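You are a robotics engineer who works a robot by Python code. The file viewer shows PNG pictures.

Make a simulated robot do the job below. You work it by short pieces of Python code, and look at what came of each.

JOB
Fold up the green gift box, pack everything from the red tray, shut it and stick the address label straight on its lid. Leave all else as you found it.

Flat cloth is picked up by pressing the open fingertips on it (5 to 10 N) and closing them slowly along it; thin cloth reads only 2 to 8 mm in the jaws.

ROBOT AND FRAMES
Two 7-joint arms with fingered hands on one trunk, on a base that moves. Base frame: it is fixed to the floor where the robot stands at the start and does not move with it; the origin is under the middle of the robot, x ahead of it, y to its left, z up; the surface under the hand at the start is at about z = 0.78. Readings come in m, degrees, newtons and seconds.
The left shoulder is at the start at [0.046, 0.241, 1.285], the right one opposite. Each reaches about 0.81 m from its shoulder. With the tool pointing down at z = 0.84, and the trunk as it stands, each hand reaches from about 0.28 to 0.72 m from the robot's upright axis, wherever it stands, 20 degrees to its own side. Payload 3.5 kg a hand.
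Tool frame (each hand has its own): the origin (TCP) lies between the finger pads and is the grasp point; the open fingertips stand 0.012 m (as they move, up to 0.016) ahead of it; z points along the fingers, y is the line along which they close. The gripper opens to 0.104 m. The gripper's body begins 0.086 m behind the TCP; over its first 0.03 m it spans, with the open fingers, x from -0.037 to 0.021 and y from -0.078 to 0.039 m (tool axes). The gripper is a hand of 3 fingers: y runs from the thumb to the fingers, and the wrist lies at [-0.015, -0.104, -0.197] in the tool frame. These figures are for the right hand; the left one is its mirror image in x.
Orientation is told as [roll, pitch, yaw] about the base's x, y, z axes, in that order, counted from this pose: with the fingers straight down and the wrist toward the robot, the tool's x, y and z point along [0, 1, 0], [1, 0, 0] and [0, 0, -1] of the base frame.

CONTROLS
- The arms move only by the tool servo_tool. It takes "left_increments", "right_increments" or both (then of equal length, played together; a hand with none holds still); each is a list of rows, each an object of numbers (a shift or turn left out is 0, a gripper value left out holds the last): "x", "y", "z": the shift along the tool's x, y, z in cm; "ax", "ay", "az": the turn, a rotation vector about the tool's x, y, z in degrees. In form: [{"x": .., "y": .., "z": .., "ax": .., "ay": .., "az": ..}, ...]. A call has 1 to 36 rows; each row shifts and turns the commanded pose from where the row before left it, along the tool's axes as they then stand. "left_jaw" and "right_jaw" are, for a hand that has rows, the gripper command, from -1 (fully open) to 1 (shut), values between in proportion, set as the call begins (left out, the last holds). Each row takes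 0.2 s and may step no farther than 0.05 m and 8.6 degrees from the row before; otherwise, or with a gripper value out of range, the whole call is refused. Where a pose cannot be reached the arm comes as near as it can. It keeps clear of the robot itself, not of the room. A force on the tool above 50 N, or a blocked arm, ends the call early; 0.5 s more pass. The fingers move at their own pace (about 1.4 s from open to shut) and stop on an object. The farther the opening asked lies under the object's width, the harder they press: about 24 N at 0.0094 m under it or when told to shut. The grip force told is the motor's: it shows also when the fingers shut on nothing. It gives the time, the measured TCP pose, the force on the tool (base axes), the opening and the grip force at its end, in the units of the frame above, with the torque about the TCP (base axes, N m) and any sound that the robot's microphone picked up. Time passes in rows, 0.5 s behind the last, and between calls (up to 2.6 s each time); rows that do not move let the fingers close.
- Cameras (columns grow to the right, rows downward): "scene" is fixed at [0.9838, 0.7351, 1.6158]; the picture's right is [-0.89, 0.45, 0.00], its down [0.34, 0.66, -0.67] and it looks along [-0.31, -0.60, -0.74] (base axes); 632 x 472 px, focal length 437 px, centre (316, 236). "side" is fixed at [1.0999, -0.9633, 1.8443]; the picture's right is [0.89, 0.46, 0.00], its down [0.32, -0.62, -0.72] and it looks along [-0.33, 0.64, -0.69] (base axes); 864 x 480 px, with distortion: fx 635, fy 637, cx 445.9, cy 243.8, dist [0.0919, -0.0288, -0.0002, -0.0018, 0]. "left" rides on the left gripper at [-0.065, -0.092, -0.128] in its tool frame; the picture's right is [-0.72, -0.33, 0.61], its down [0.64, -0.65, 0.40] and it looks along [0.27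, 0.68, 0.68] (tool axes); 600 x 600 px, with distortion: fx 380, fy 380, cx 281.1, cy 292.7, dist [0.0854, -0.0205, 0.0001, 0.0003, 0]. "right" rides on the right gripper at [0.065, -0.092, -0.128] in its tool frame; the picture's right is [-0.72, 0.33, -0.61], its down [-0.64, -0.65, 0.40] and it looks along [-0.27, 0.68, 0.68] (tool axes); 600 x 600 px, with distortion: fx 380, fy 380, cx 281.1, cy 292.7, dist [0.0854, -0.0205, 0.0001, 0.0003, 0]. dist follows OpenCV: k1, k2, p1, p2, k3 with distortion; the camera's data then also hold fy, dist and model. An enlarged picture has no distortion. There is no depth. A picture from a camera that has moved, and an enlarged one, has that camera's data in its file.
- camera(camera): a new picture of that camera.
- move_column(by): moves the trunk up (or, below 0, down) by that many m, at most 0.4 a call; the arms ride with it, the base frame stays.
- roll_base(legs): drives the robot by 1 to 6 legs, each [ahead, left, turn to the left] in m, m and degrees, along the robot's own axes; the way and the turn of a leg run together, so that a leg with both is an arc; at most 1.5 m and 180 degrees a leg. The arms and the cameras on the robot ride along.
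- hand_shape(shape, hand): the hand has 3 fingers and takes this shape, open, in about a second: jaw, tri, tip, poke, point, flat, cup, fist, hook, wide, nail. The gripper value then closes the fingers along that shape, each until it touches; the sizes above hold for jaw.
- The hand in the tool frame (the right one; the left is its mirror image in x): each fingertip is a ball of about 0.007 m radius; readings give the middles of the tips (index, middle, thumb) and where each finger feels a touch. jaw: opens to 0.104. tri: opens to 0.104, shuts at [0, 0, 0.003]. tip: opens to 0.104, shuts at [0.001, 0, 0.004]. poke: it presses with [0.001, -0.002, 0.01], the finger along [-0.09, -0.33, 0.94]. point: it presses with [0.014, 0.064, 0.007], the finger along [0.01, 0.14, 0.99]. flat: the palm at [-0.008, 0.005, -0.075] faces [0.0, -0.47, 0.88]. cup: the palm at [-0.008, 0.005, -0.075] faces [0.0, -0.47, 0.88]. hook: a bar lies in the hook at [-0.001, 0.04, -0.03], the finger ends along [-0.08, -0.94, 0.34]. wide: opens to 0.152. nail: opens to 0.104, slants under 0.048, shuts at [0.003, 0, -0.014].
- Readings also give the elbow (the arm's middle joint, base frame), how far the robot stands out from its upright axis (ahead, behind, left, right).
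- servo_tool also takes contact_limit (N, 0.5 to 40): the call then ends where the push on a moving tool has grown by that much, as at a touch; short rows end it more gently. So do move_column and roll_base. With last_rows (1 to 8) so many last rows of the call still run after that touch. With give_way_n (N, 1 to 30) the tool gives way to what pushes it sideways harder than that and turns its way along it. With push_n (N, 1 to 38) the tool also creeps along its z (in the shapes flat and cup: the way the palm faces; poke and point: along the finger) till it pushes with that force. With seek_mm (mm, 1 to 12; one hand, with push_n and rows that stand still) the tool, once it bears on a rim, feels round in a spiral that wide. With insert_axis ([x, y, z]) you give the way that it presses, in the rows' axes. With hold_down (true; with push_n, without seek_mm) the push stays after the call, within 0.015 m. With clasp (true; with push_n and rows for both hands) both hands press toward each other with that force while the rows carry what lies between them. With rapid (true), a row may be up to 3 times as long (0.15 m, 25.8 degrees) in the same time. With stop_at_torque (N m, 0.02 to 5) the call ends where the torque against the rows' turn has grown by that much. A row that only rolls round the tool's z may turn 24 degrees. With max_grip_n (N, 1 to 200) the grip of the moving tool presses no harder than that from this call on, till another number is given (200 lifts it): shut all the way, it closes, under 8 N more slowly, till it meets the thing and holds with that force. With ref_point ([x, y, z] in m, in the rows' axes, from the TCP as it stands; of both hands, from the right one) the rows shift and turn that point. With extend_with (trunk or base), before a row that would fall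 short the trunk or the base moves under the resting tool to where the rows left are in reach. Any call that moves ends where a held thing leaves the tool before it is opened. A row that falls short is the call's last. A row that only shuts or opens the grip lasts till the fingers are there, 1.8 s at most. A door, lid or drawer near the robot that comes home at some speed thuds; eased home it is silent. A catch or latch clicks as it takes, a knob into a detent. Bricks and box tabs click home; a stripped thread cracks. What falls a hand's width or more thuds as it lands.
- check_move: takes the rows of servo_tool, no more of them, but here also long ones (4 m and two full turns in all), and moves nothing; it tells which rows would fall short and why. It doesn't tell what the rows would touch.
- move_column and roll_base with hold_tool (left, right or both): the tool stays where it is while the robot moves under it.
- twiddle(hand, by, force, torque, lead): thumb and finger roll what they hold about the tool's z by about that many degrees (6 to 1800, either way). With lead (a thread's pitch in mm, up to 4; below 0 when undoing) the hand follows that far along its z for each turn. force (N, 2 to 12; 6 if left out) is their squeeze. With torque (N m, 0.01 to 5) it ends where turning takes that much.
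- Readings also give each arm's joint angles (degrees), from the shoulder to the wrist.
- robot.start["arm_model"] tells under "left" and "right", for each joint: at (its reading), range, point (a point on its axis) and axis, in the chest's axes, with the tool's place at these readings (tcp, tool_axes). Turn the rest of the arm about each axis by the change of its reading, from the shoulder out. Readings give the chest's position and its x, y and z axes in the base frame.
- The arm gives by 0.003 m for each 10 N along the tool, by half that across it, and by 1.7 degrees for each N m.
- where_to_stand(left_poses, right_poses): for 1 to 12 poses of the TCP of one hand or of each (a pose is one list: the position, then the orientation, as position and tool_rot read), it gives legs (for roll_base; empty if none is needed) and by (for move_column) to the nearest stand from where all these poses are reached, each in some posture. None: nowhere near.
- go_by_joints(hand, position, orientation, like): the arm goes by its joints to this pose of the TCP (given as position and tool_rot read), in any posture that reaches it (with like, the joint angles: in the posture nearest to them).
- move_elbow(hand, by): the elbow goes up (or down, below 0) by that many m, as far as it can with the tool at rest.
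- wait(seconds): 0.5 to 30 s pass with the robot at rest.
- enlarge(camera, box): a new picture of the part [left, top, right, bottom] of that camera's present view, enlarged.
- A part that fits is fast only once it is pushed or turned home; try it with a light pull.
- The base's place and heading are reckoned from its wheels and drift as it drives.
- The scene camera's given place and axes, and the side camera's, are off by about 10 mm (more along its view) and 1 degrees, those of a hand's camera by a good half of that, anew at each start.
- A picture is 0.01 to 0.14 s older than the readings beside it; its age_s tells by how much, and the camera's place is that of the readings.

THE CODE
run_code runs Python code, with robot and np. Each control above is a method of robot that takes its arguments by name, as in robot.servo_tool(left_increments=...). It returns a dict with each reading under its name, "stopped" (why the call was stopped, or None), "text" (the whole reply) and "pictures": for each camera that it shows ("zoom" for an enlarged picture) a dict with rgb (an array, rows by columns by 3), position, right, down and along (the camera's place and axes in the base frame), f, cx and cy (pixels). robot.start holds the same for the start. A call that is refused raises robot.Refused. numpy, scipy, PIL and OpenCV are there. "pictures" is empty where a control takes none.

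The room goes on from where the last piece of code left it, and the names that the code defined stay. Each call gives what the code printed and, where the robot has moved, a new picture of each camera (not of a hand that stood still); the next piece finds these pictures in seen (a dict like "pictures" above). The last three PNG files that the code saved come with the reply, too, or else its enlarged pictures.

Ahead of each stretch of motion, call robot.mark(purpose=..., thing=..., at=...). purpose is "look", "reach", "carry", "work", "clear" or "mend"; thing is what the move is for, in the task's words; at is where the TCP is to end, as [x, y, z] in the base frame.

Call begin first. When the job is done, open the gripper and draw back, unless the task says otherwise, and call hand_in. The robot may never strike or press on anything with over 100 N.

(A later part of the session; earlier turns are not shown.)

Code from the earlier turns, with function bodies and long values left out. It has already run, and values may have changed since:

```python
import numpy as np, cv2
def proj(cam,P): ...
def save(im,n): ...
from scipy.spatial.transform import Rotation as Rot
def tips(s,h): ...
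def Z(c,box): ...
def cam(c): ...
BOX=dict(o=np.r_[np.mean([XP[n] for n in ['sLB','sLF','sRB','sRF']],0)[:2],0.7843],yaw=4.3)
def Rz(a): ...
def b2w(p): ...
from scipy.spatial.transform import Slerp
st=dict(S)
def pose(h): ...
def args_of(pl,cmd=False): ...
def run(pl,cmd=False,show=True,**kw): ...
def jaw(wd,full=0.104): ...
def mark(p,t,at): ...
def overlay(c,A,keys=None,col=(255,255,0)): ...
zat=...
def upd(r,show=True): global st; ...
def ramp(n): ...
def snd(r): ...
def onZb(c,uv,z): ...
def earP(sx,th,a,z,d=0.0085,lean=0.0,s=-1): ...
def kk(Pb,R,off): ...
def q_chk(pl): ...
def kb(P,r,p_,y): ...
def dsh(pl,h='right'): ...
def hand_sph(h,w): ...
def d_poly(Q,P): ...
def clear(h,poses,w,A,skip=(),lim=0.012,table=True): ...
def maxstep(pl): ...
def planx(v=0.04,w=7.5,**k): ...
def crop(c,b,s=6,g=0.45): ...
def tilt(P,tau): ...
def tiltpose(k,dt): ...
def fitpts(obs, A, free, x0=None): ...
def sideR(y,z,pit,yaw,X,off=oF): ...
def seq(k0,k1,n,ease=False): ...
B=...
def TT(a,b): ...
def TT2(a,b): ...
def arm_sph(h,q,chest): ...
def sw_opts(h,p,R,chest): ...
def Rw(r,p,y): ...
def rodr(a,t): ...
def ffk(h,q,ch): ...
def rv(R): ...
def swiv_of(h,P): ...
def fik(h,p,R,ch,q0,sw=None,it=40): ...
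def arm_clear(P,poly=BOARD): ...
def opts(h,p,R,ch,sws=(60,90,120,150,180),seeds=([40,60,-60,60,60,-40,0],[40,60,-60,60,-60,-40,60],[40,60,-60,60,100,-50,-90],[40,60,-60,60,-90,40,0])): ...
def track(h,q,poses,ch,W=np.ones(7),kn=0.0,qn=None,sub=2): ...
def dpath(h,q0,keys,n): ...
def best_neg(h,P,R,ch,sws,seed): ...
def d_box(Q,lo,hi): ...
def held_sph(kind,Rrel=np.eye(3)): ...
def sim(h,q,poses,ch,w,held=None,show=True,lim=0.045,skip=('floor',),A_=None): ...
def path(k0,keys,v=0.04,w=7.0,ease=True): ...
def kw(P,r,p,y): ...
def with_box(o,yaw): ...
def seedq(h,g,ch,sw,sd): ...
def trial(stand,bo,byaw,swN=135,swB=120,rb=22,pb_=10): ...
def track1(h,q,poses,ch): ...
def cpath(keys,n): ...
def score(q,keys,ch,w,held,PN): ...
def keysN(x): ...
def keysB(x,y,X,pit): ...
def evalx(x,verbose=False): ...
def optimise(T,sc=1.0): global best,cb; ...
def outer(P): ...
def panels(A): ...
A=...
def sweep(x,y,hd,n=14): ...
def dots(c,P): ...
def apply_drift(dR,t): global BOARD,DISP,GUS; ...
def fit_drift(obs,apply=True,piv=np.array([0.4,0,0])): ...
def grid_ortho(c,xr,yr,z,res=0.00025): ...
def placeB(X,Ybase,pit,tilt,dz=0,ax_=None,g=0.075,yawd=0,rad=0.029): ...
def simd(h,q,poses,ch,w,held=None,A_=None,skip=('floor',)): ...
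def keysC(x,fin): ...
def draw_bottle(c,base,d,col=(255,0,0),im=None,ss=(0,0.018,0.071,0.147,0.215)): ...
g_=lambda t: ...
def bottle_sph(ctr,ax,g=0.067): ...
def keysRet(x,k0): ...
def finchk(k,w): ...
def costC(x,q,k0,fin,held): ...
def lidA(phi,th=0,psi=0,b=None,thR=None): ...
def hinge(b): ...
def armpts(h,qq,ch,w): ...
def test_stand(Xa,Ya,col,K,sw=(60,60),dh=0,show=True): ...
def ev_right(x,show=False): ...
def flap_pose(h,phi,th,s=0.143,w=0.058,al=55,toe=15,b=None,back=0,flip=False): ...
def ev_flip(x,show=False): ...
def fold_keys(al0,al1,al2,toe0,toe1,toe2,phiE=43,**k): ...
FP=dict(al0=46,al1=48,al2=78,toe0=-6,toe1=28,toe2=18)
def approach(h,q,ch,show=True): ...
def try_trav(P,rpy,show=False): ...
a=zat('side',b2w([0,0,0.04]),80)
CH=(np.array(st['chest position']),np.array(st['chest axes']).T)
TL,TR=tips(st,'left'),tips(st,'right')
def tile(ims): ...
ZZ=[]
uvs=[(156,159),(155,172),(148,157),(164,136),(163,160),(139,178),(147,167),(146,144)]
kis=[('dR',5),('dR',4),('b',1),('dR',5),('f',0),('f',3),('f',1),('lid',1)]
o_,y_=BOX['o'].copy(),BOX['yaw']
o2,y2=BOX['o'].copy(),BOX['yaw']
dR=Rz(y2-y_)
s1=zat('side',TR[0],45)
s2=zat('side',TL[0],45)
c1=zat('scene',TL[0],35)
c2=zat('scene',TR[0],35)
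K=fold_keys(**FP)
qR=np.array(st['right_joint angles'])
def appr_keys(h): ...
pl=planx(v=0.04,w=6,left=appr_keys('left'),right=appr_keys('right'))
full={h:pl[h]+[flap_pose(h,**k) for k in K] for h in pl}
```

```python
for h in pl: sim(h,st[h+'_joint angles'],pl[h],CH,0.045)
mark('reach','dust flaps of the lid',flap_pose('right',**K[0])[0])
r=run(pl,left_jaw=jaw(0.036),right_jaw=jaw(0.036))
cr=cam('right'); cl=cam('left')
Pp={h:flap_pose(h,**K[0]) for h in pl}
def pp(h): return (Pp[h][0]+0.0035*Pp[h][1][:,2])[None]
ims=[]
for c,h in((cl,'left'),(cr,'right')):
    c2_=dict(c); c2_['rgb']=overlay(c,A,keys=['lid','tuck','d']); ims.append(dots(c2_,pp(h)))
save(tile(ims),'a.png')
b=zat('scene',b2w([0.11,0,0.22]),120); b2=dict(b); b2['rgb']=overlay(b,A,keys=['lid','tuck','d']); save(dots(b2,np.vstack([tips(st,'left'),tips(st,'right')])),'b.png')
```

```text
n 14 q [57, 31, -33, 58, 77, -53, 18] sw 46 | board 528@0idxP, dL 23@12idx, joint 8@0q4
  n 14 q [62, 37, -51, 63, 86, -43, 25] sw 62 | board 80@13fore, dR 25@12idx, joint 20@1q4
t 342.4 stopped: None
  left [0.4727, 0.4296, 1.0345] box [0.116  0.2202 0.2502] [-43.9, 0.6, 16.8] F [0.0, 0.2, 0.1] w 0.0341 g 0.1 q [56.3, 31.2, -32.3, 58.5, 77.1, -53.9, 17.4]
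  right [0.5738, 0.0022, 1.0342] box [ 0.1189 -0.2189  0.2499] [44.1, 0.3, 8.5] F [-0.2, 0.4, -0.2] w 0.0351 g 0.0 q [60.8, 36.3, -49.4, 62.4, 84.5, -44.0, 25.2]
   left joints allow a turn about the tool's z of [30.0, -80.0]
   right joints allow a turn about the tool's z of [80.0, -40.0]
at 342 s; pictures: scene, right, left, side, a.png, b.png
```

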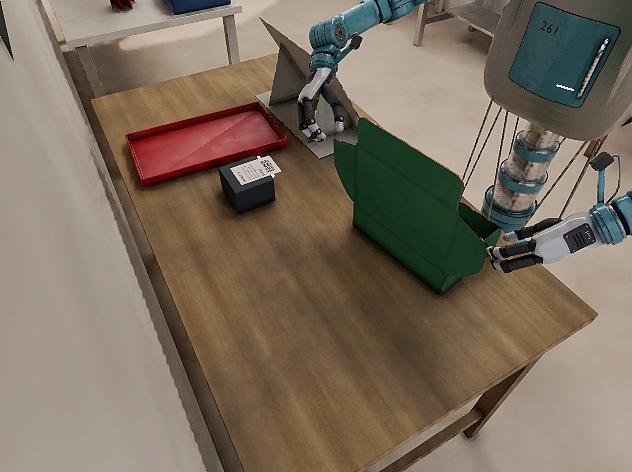

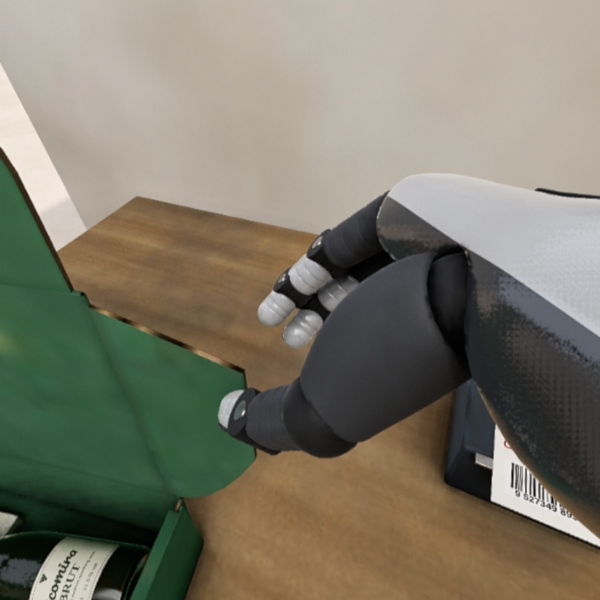

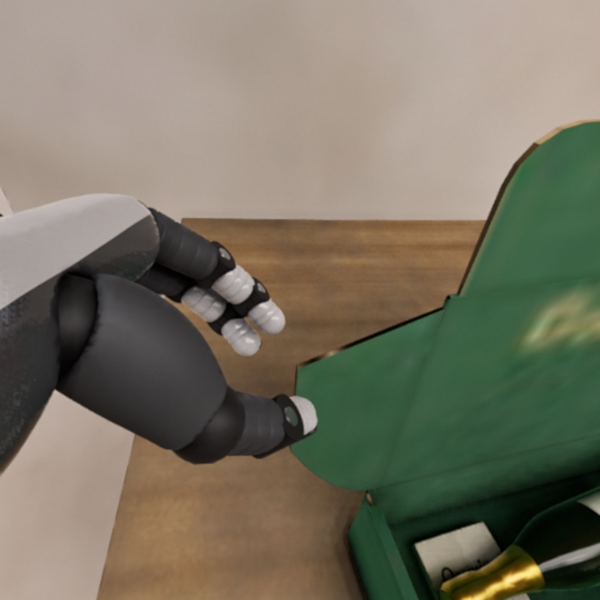

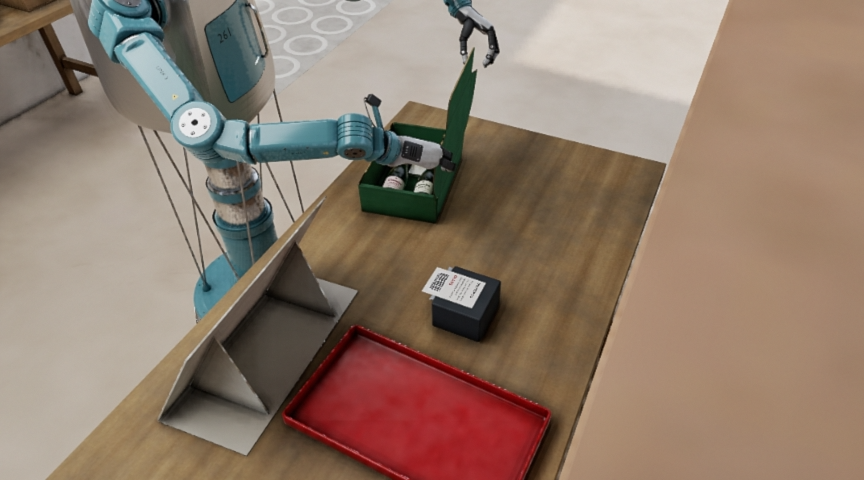

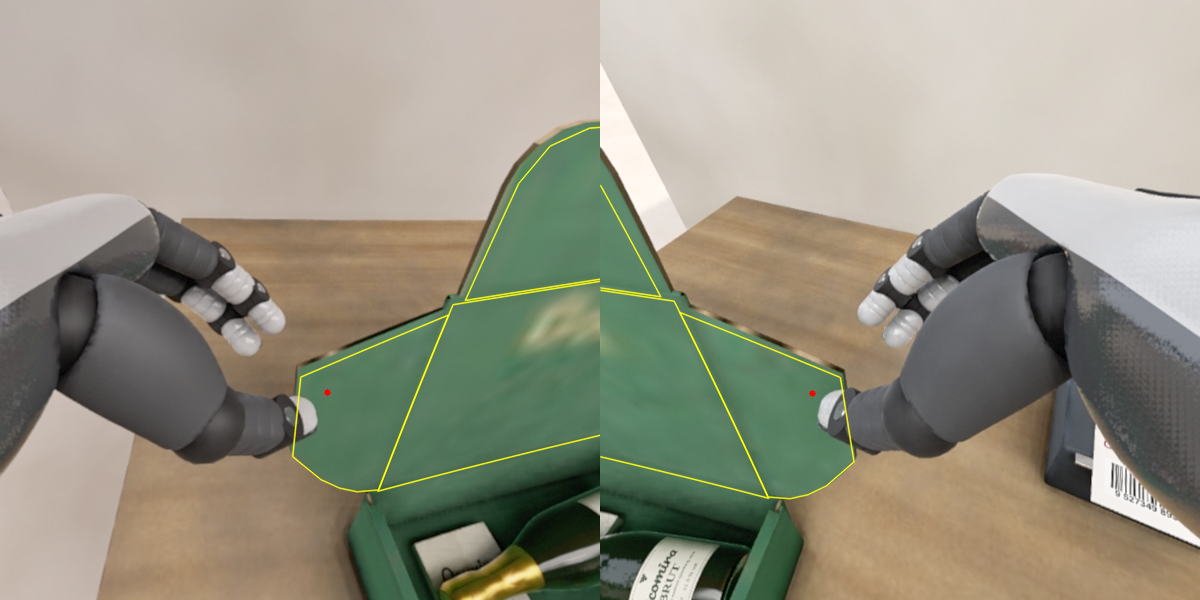

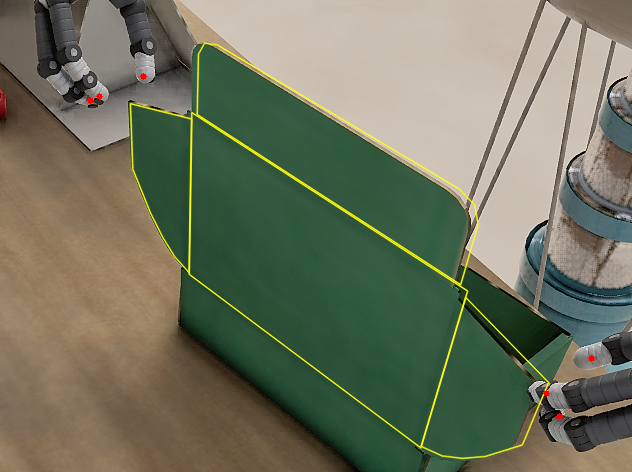

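```python
PN=panels(A)
feat=[('left','dL',5),('left','lid',2),('left','dL',0),('right','dR',5),('right','lid',1),('right','dR',0)]
ZZ=[];ims=[]
for c,k,i in feat:
    P=PN[k][i]; c0=cr if c=='right' else cl; m=proj(c0,b2w(P)[None])[0]; m=np.clip(m,40,560)
    z=Z(c,[m[0]-40,m[1]-40,m[0]+40,m[1]+40]); ZZ.append(z)
    ims.append(cv2.resize(dots(z,b2w(P)[None]),(400,400),interpolation=cv2.INTER_AREA))
save(np.vstack([np.hstack(ims[:3]),np.hstack(ims[3:])]),'a.png')
```

```text
at 342 s; pictures: a.png
```

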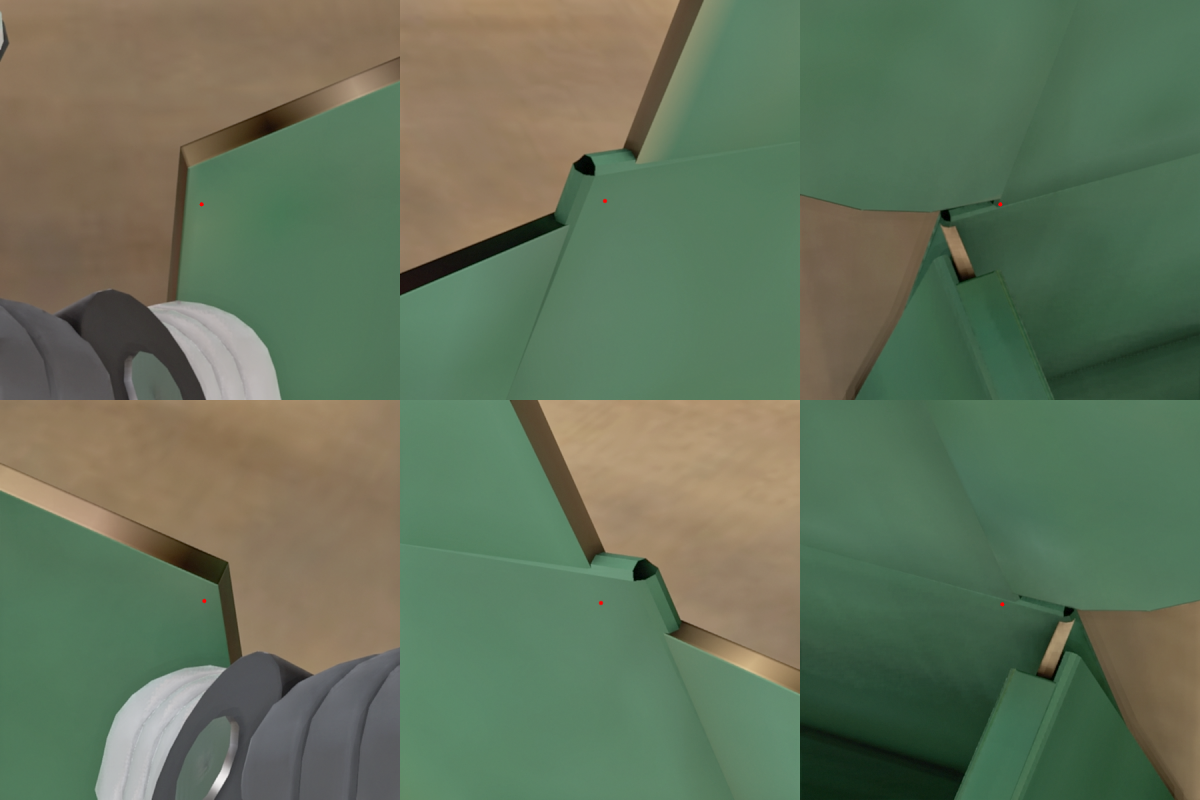

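```python
uvs=[(184,157),(186,166),(198,199),(224,173),(244,170),(221,196)]
o_,y_=BOX['o'].copy(),BOX['yaw']
A2=fitpts([(z,np.array(uv)*1.5,k,i) for z,uv,(c,k,i) in zip(ZZ,uvs,feat)],A,['x','y','yaw','lid'])
print(BOX['o']-o_,BOX['yaw']-y_)
A['lid']=A2['lid']; PHI0=A['lid']-(90-A['b']); print(PHI0)
```

```text
{'x': np.float64(1.5), 'y': np.float64(-0.2), 'yaw': np.float64(-0.1), 'lid': np.float64(-1.4)} res mm [ 1.1  0.8 -0.6 -0.1  0.3 -1.1  0.3 -0.4 -0.1  0.1 -1.5  0.2]
[ 0.00149488 -0.00023152  0.        ] -0.11249520191009132
-5.8969295968619235
at 342 s; pictures: none, as the robot has not moved
```

```python
K=fold_keys(**FP)
G={h:flap_pose(h,**K[0]) for h in('left','right')}
mark('reach','dust flaps of the lid',G['right'][0])
r=run({h:seq(pose(h),G[h],4,True) for h in G})
print(st.get('left_touch'),st.get('right_touch'))
if not st.get('left_touch') and not st.get('right_touch'):
    r=upd(robot.servo_tool(left_increments=[{}]*2,right_increments=[{}]*2,left_jaw=1,right_jaw=1,max_grip_n=10))
    for h in G: print(h,st.get(h+'_touch'),st[h+'_fingertips'],st[h+'_wrist_torque'])
save(tile([overlay(cam(h),A,keys=['lid','tuck','d']) for h in('left','right')]),'a.png')
```

```text
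t 343.7 stopped: None
  left [0.4834, 0.4018, 1.0058] box [0.1184 0.1915 0.2215] [-43.9, 1.3, 17.4] F [0.4, -0.2, -0.4] w 0.0341 g 0.1 q [55.2, 27.0, -33.9, 56.0, 74.2, -50.1, 18.4]
  right [0.567, 0.0286, 1.0066] box [ 0.1171 -0.1909  0.2223] [43.2, 1.4, 8.8] F [0.2, 0.0, -0.5] w 0.0351 g 0.0 q [60.7, 33.1, -53.2, 60.3, 83.1, -41.2, 26.9]
   left joints allow a turn about the tool's z of [30.0, -70.0]
   right joints allow a turn about the tool's z of [70.0, -40.0]
None None
t 345.6 stopped: None
  left [0.4834, 0.4018, 1.0057] box [0.1184 0.1915 0.2214] [-43.9, 1.3, 17.4] F [-0.8, -0.3, 0.7] w 0.0 g 10.1 q [55.2, 27.0, -33.9, 56.0, 74.2, -50.1, 18.5]
  right [0.5672, 0.0294, 1.0073] box [ 0.1175 -0.1902  0.223 ] [43.2, 1.4, 8.8] F [0.3, -0.5, -0.9] w 0.0 g 10.4 q [60.7, 33.1, -53.2, 60.3, 83.0, -41.1, 27.0]
   left_mean force [0.08, 0.08, -0.06]
   left_touch [[-0.0077, -0.0003, 0.0041], [0.0112, 0.0003, 0.0026], [-0.0001, -0.0036, 0.0033]]
   right_mean force [0.16, -0.1, -0.13]
   right_touch [[0.0056, 0.0002, 0.0038], [-0.0106, 0.0004, 0.0031], [-0.0003, -0.0033, 0.0031]]
   left joints allow a turn about the tool's z of [30.0, -70.0]
   right joints allow a turn about the tool's z of [70.0, -40.0]
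left [[-0.0077, -0.0003, 0.0041], [0.0112, 0.0003, 0.0026], [-0.0001, -0.0036, 0.0033]] [[-0.0068, 0.0037, 0.0038], [0.01, 0.0063, 0.003], [0.0001, -0.0079, 0.0026]] [-0.02, 0.04, 0.0]
right [[0.0056, 0.0002, 0.0038], [-0.0106, 0.0004, 0.0031], [-0.0003, -0.0033, 0.0031]] [[0.0061, 0.0039, 0.0041], [-0.0114, 0.0048, 0.0026], [0.0003, -0.0089, 0.003]] [0.01, 0.02, -0.02]
at 346 s; pictures: scene, right, left, side, a.png
```

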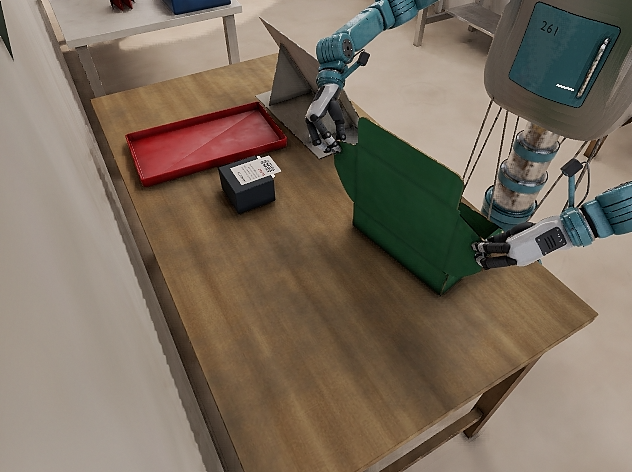

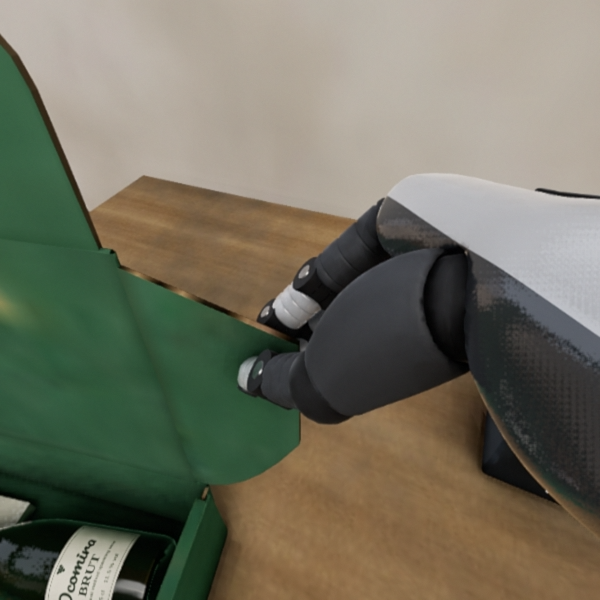

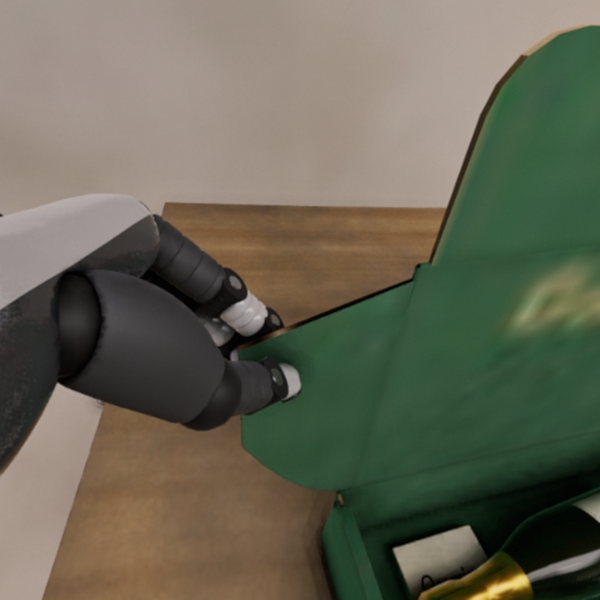

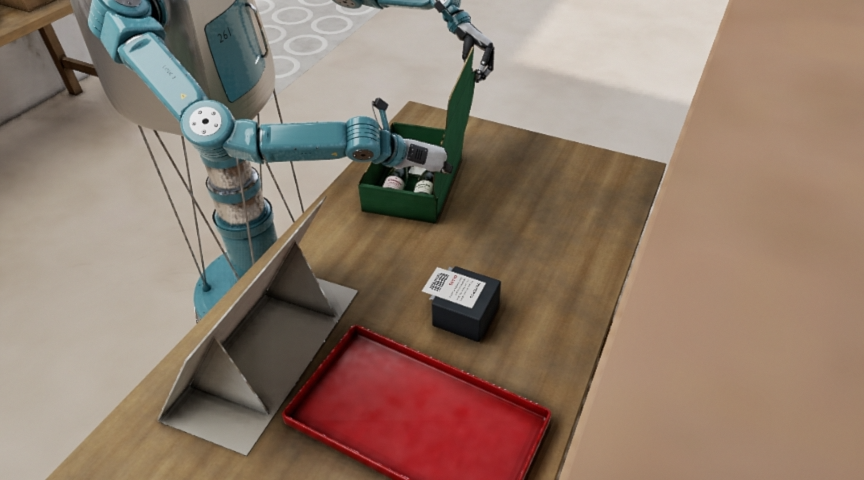

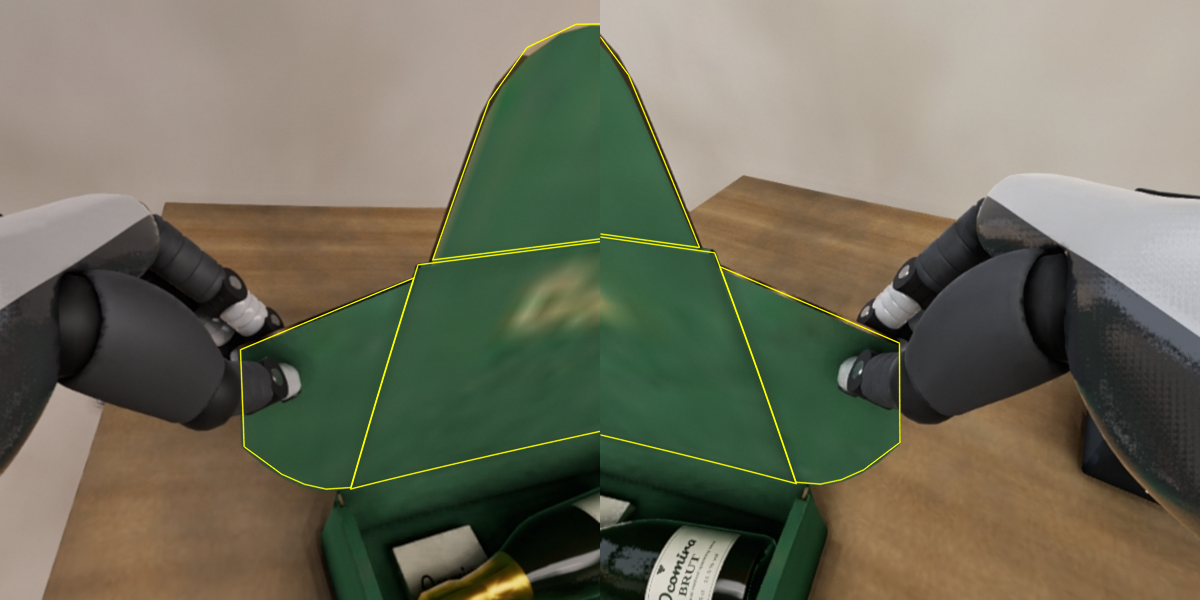

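```python
def foldpose(h,u,thE=102,phi1=4):
    k=dict(phi=PHI0+(phi1-PHI0)*min(1,u*3)**0.8,th=thE*u,al=46+2*u,toe=-6+34*u,s=0.138,w=0.057)
    p,R=flap_pose(h,**k); return (p+0.0016*R[:,1]*min(1,u*4),R)
us=np.cumsum(ramp(17))
pl={h:[foldpose(h,u) for u in us] for h in('left','right')}
print(maxstep(pl),q_chk(pl))
mark('work','dust flaps of the lid',pl['right'][-1][0])
r=run(pl)
for h in pl: print(h,st.get(h+'_touch'),st[h+'_wrist_torque'],Rz(-BOX['yaw'])@np.array(st[h+'_contact_force']))
B=lidA(4,102)
save(tile([overlay(cam(h),B,keys=['lid','tuck','d','iL','iR']) for h in('left','right')]),'a.png')
b=zat('scene',b2w([0.05,0,0.17]),120); save(overlay(b,B,keys=['lid','tuck','d','o']),'b.png')
a=zat('side',b2w([0.05,0,0.17]),150); save(overlay(a,B,keys=['lid','tuck','d','o']),'c.png')
```

```text
{'left_increments': (np.float64(1.42), np.float64(8.73)), 'right_increments': (np.float64(1.42), np.float64(8.73))} every row is in reach
Traceback (most recent call last):
  File "code213", line 8, in <module>
    r=run(pl)
  File "code10", line 56, in run
    r=robot.servo_tool(**args_of(pl,cmd),**kw)
Refused: row 9 steps farther than a row can; nothing moved
at 346 s; pictures: scene, side
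```

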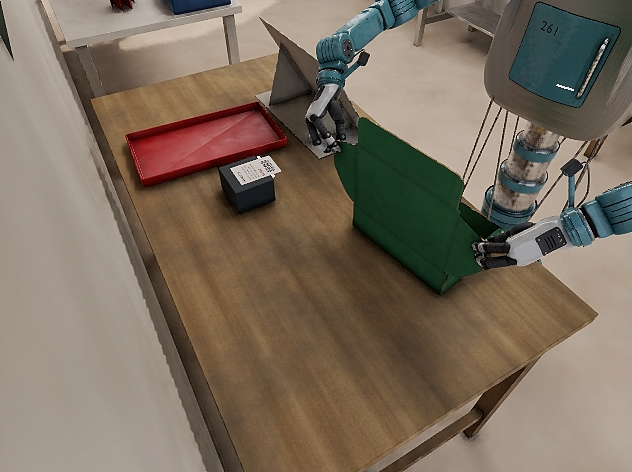

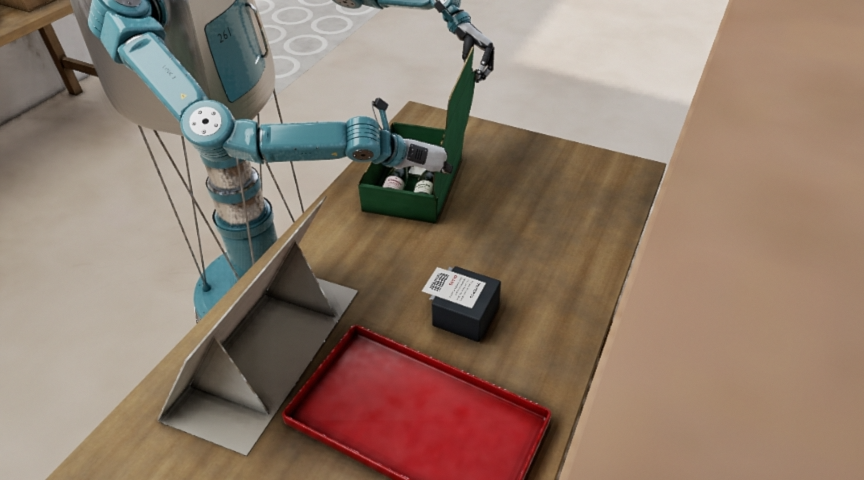

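```python
us=np.cumsum(ramp(21))
pl={h:[foldpose(h,u) for u in us] for h in('left','right')}
print(maxstep(pl))
mark('work','dust flaps of the lid',pl['right'][-1][0])
r=run(pl)
for h in pl: print(h,st.get(h+'_touch'),st[h+'_wrist_torque'],Rz(-BOX['yaw'])@np.array(st[h+'_contact_force']))
B=lidA(4,102)
save(tile([overlay(cam(h),B,keys=['lid','tuck','d','iL','iR']) for h in('left','right')]),'a.png')
b=zat('scene',b2w([0.05,0,0.17]),120); save(overlay(b,B,keys=['lid','tuck','d','o']),'b.png')
a=zat('side',b2w([0.05,0,0.17]),150); save(overlay(a,B,keys=['lid','tuck','d','o']),'c.png')
```

```text
{'left_increments': (np.float64(1.14), np.float64(7.07)), 'right_increments': (np.float64(1.14), np.float64(7.07))}
t 350.4 stopped: None
  left [0.4189, 0.3213, 1.002] box [0.0377 0.1274 0.2177] [-49.6, 19.0, 94.8] F [-2.5, 5.1, 2.4] w 0.0008 g 10.0 q [34.2, 7.5, -36.0, 98.4, -16.3, -93.7, 136.3]
  right [0.4738, 0.0703, 1.0027] box [ 0.0355 -0.1296  0.2184] [49.9, 19.5, -68.8] F [-0.5, -5.9, 5.0] w 0.0002 g 9.7 q [38.1, 10.1, -43.5, 97.8, -12.3, -96.5, 144.3]
   left_touch [[-0.0062, 0.0014, 0.0058], [0.014, 0.0049, 0.0096], [-0.0018, -0.0111, -0.0184]]
   right_touch [[0.0057, 0.0012, 0.007], [-0.0145, 0.0033, 0.0104], [-0.0007, -0.0118, -0.0172]]
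   left joints allow a turn about the tool's z of [130.0, -100.0]
   right joints allow a turn about the tool's z of [90.0, -230.0]
left [[-0.0062, 0.0014, 0.0058], [0.014, 0.0049, 0.0096], [-0.0018, -0.0111, -0.0184]] [0.23, 0.12, 0.22] [-1.30579637  5.52764831  2.4       ]
right [[0.0057, 0.0012, 0.007], [-0.0145, 0.0033, 0.0104], [-0.0007, -0.0118, -0.0172]] [-0.29, -0.06, -0.22] [-1.79693579 -5.64189877  5.        ]
at 350 s; pictures: scene, right, left, side, a.png, b.png, c.png
```

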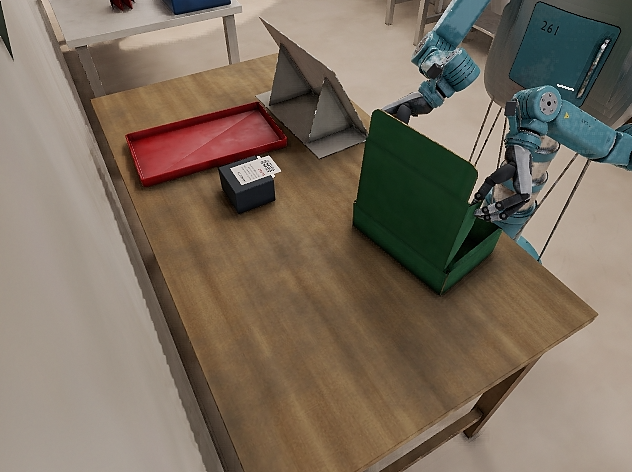

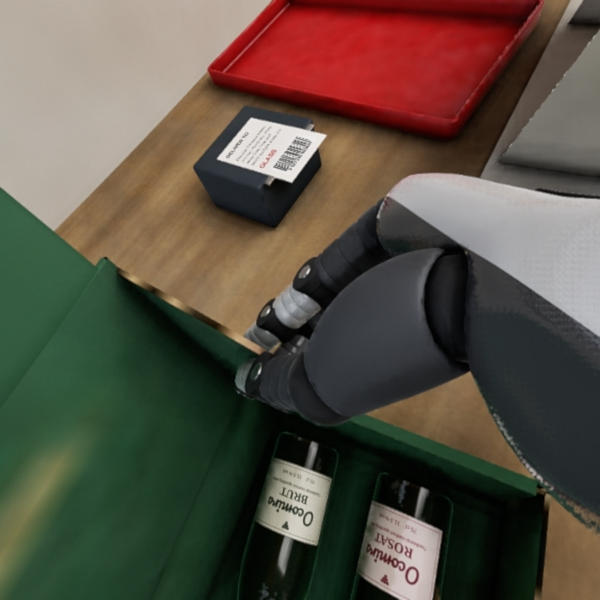

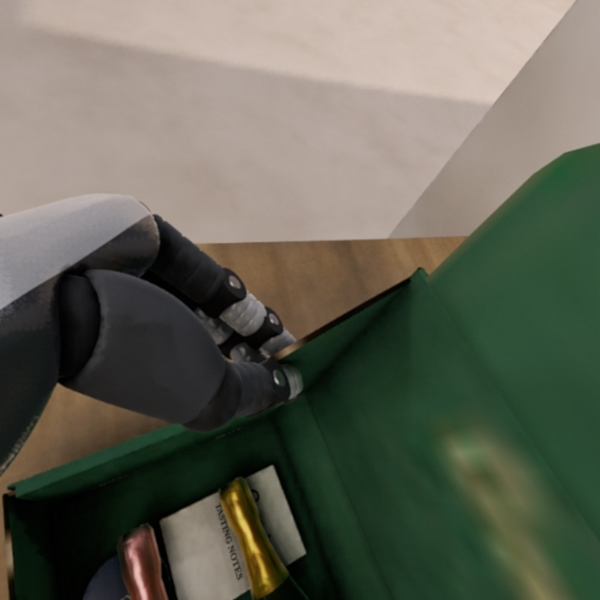

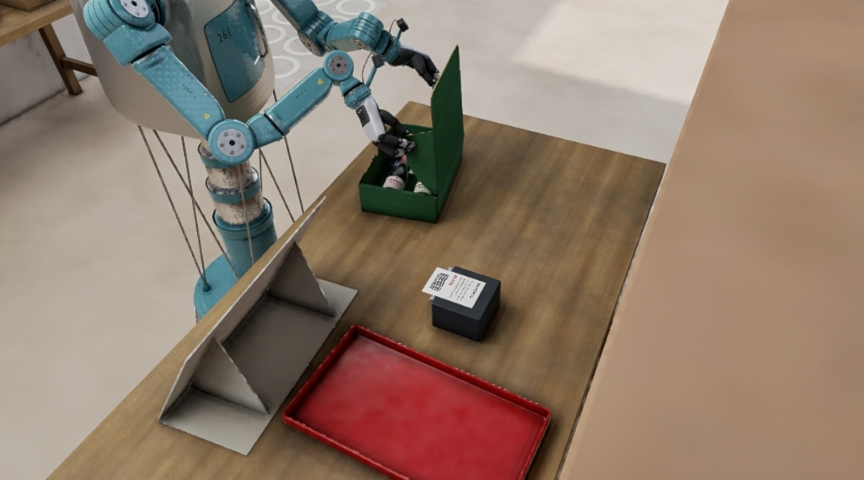

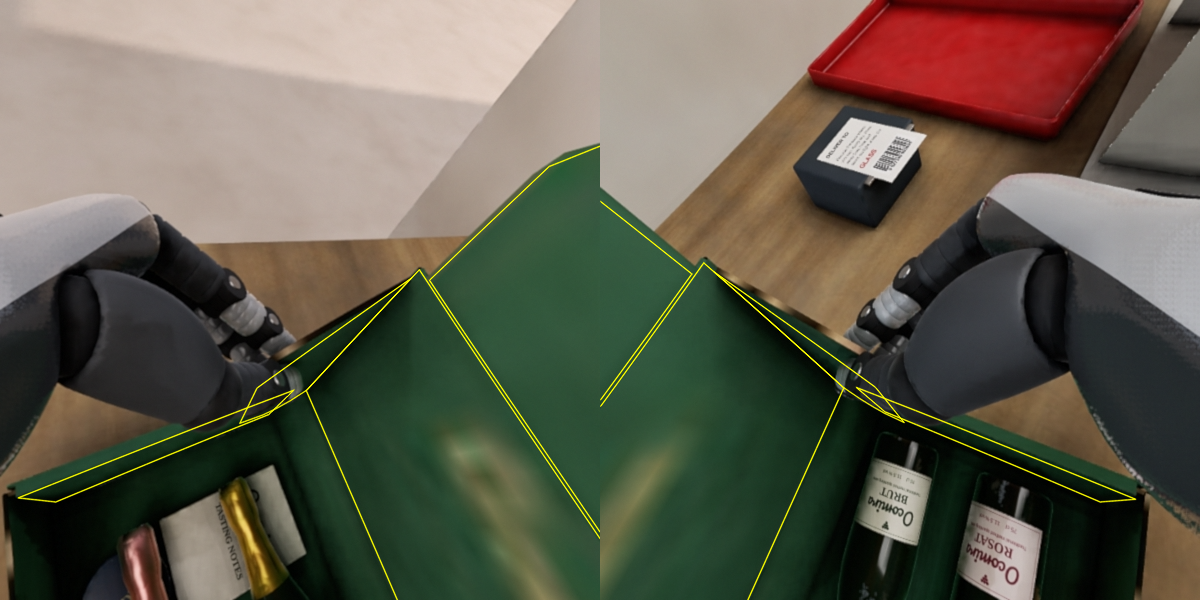

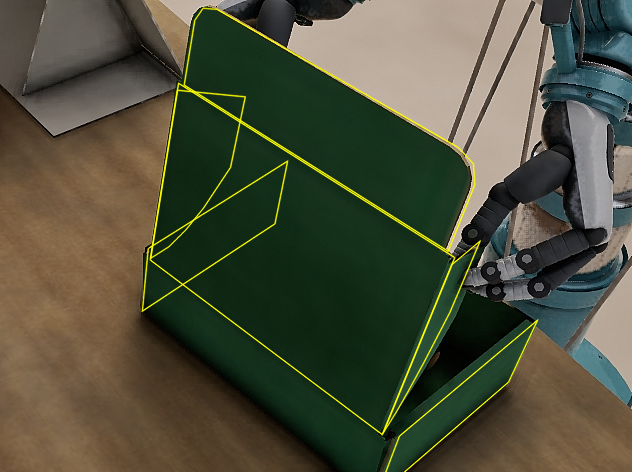

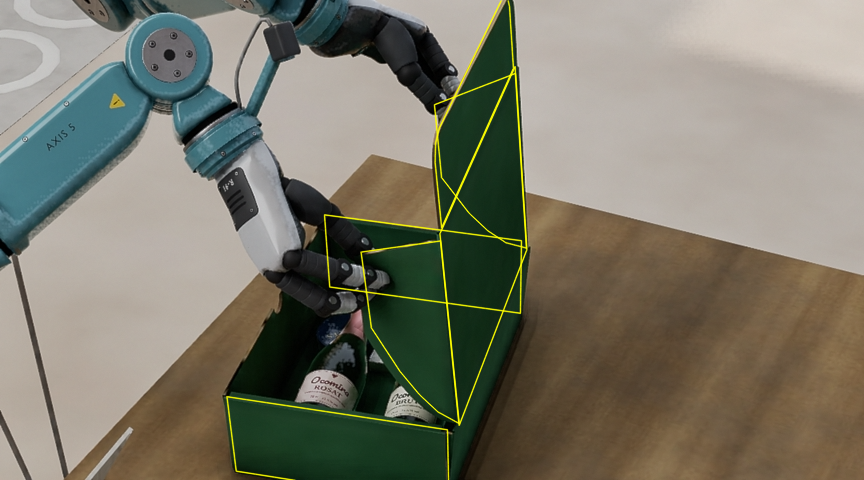

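```python
cl=cam('left'); cr=cam('right')
def multi(c,lst,keys):
    c=dict(c); c['rgb']=np.clip((c['rgb']/255.)**0.6*255,0,255).astype('uint8')
    for B,col in lst: c['rgb']=overlay(c,B,keys=keys,col=col)
    return c['rgb']
zl=Z('left',[220,230,460,470]); zr=Z('right',[80,220,320,460])
lst=[(lidA(4,88),(255,0,0)),(lidA(4,95),(255,255,0))]
save(tile([multi(zl,lst,['dL']),multi(zr,lst,['dR'])]),'a.png')
b=zat('scene',b2w([0.06,0.132,0.15]),50); save(multi(b,lst,['dL']),'b.png')
print(st['left_fingertips'],st['right_fingertips'])
```

```text
[[-0.0064, 0.0057, 0.0044], [0.011, 0.0082, 0.0043], [-0.0016, -0.0085, 0.004]] [[0.0055, 0.0054, 0.0042], [-0.0105, 0.0066, 0.0043], [-0.001, -0.0094, 0.0027]]
at 350 s; pictures: a.png, b.png
```

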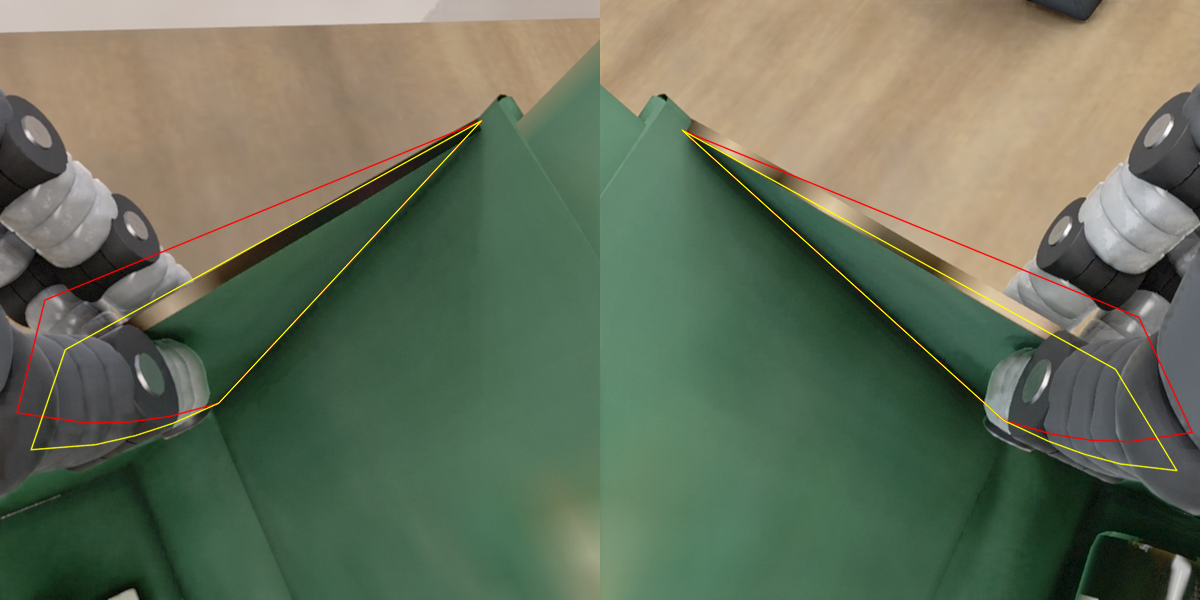

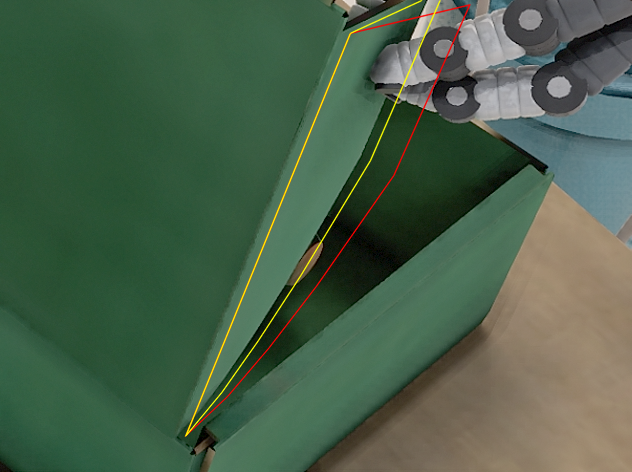

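```python
def tiltpose(h,u,phiE=43):
    th=np.interp(u,[0,0.15,0.55,1],[102,105.5,105,100])
    k=dict(phi=4+(phiE-4)*u,th=th,al=48+30*u,toe=28-10*u,s=0.138+0.0015*min(1,u*4),w=0.057)
    p,R=flap_pose(h,**k); return (p+0.0016*R[:,1],R)
us=np.cumsum(ramp(15))
pl={h:[tiltpose(h,u) for u in us] for h in('left','right')}
print(robot.check_move(**args_of(pl,True))['text'][:100])
mark('work','lid of the green gift box',pl['right'][-1][0])
r=run(pl,cmd=True)
for h in pl: print(h,st.get(h+'_touch'),st[h+'_wrist_torque'],Rz(-BOX['yaw'])@np.array(st[h+'_contact_force']))
B=lidA(43,93)
save(tile([overlay(cam(h),B,keys=['lid','tuck','d','iL','iR']) for h in('left','right')]),'a.png')
b=zat('scene',b2w([0.02,0.03,0.12]),100); save(multi(b,[(B,(255,255,0))],['lid','tuck']),'b.png')
a=zat('side',b2w([0.02,0,0.12]),120); save(multi(a,[(B,(255,255,0))],['lid','tuck']),'c.png')
```

```text
every row is in reach
left fingertips at the last pose, as now bent (base frame): [[0.357, 0.31, 0.9
t 353.7 stopped: None
  left [0.3484, 0.305, 0.9331] box [-0.0347  0.1271  0.1488] [-58.4, 17.0, 95.1] F [-0.7, 2.9, 3.0] w 0.0 g 10.2 q [17.3, 12.2, -44.1, 104.6, -33.0, -85.4, 152.8]
  right [0.4046, 0.0559, 0.9315] box [-0.0352 -0.1282  0.1472] [58.2, 17.3, -69.4] F [-3.5, -2.2, 2.6] w 0.0 g 10.1 q [21.8, 12.9, -50.7, 102.9, -30.8, -90.2, 158.6]
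   left_touch [[-0.0061, -0.0001, 0.0059], [0.0112, 0.0015, 0.0049], [-0.0001, -0.0042, 0.0006]]
   right_touch [[0.0057, -0.0007, 0.0049], [-0.0103, -0.0003, 0.0048], [0.0002, -0.0042, 0.0005]]
   left joints allow a turn about the tool's z of [250.0, -70.0]
   right joints allow a turn about the tool's z of [60.0, -360.0]
left [[-0.0061, -0.0001, 0.0059], [0.0112, 0.0015, 0.0049], [-0.0001, -0.0042, 0.0006]] [0.0, -0.14, 0.09] [-0.03893758  2.98303266  3.        ]
right [[0.0057, -0.0007, 0.0049], [-0.0103, -0.0003, 0.0048], [0.0002, -0.0042, 0.0005]] [0.0, -0.08, -0.09] [-3.90096934 -1.36837063  2.6       ]
at 354 s; pictures: scene, right, left, side, a.png, b.png, c.png
```

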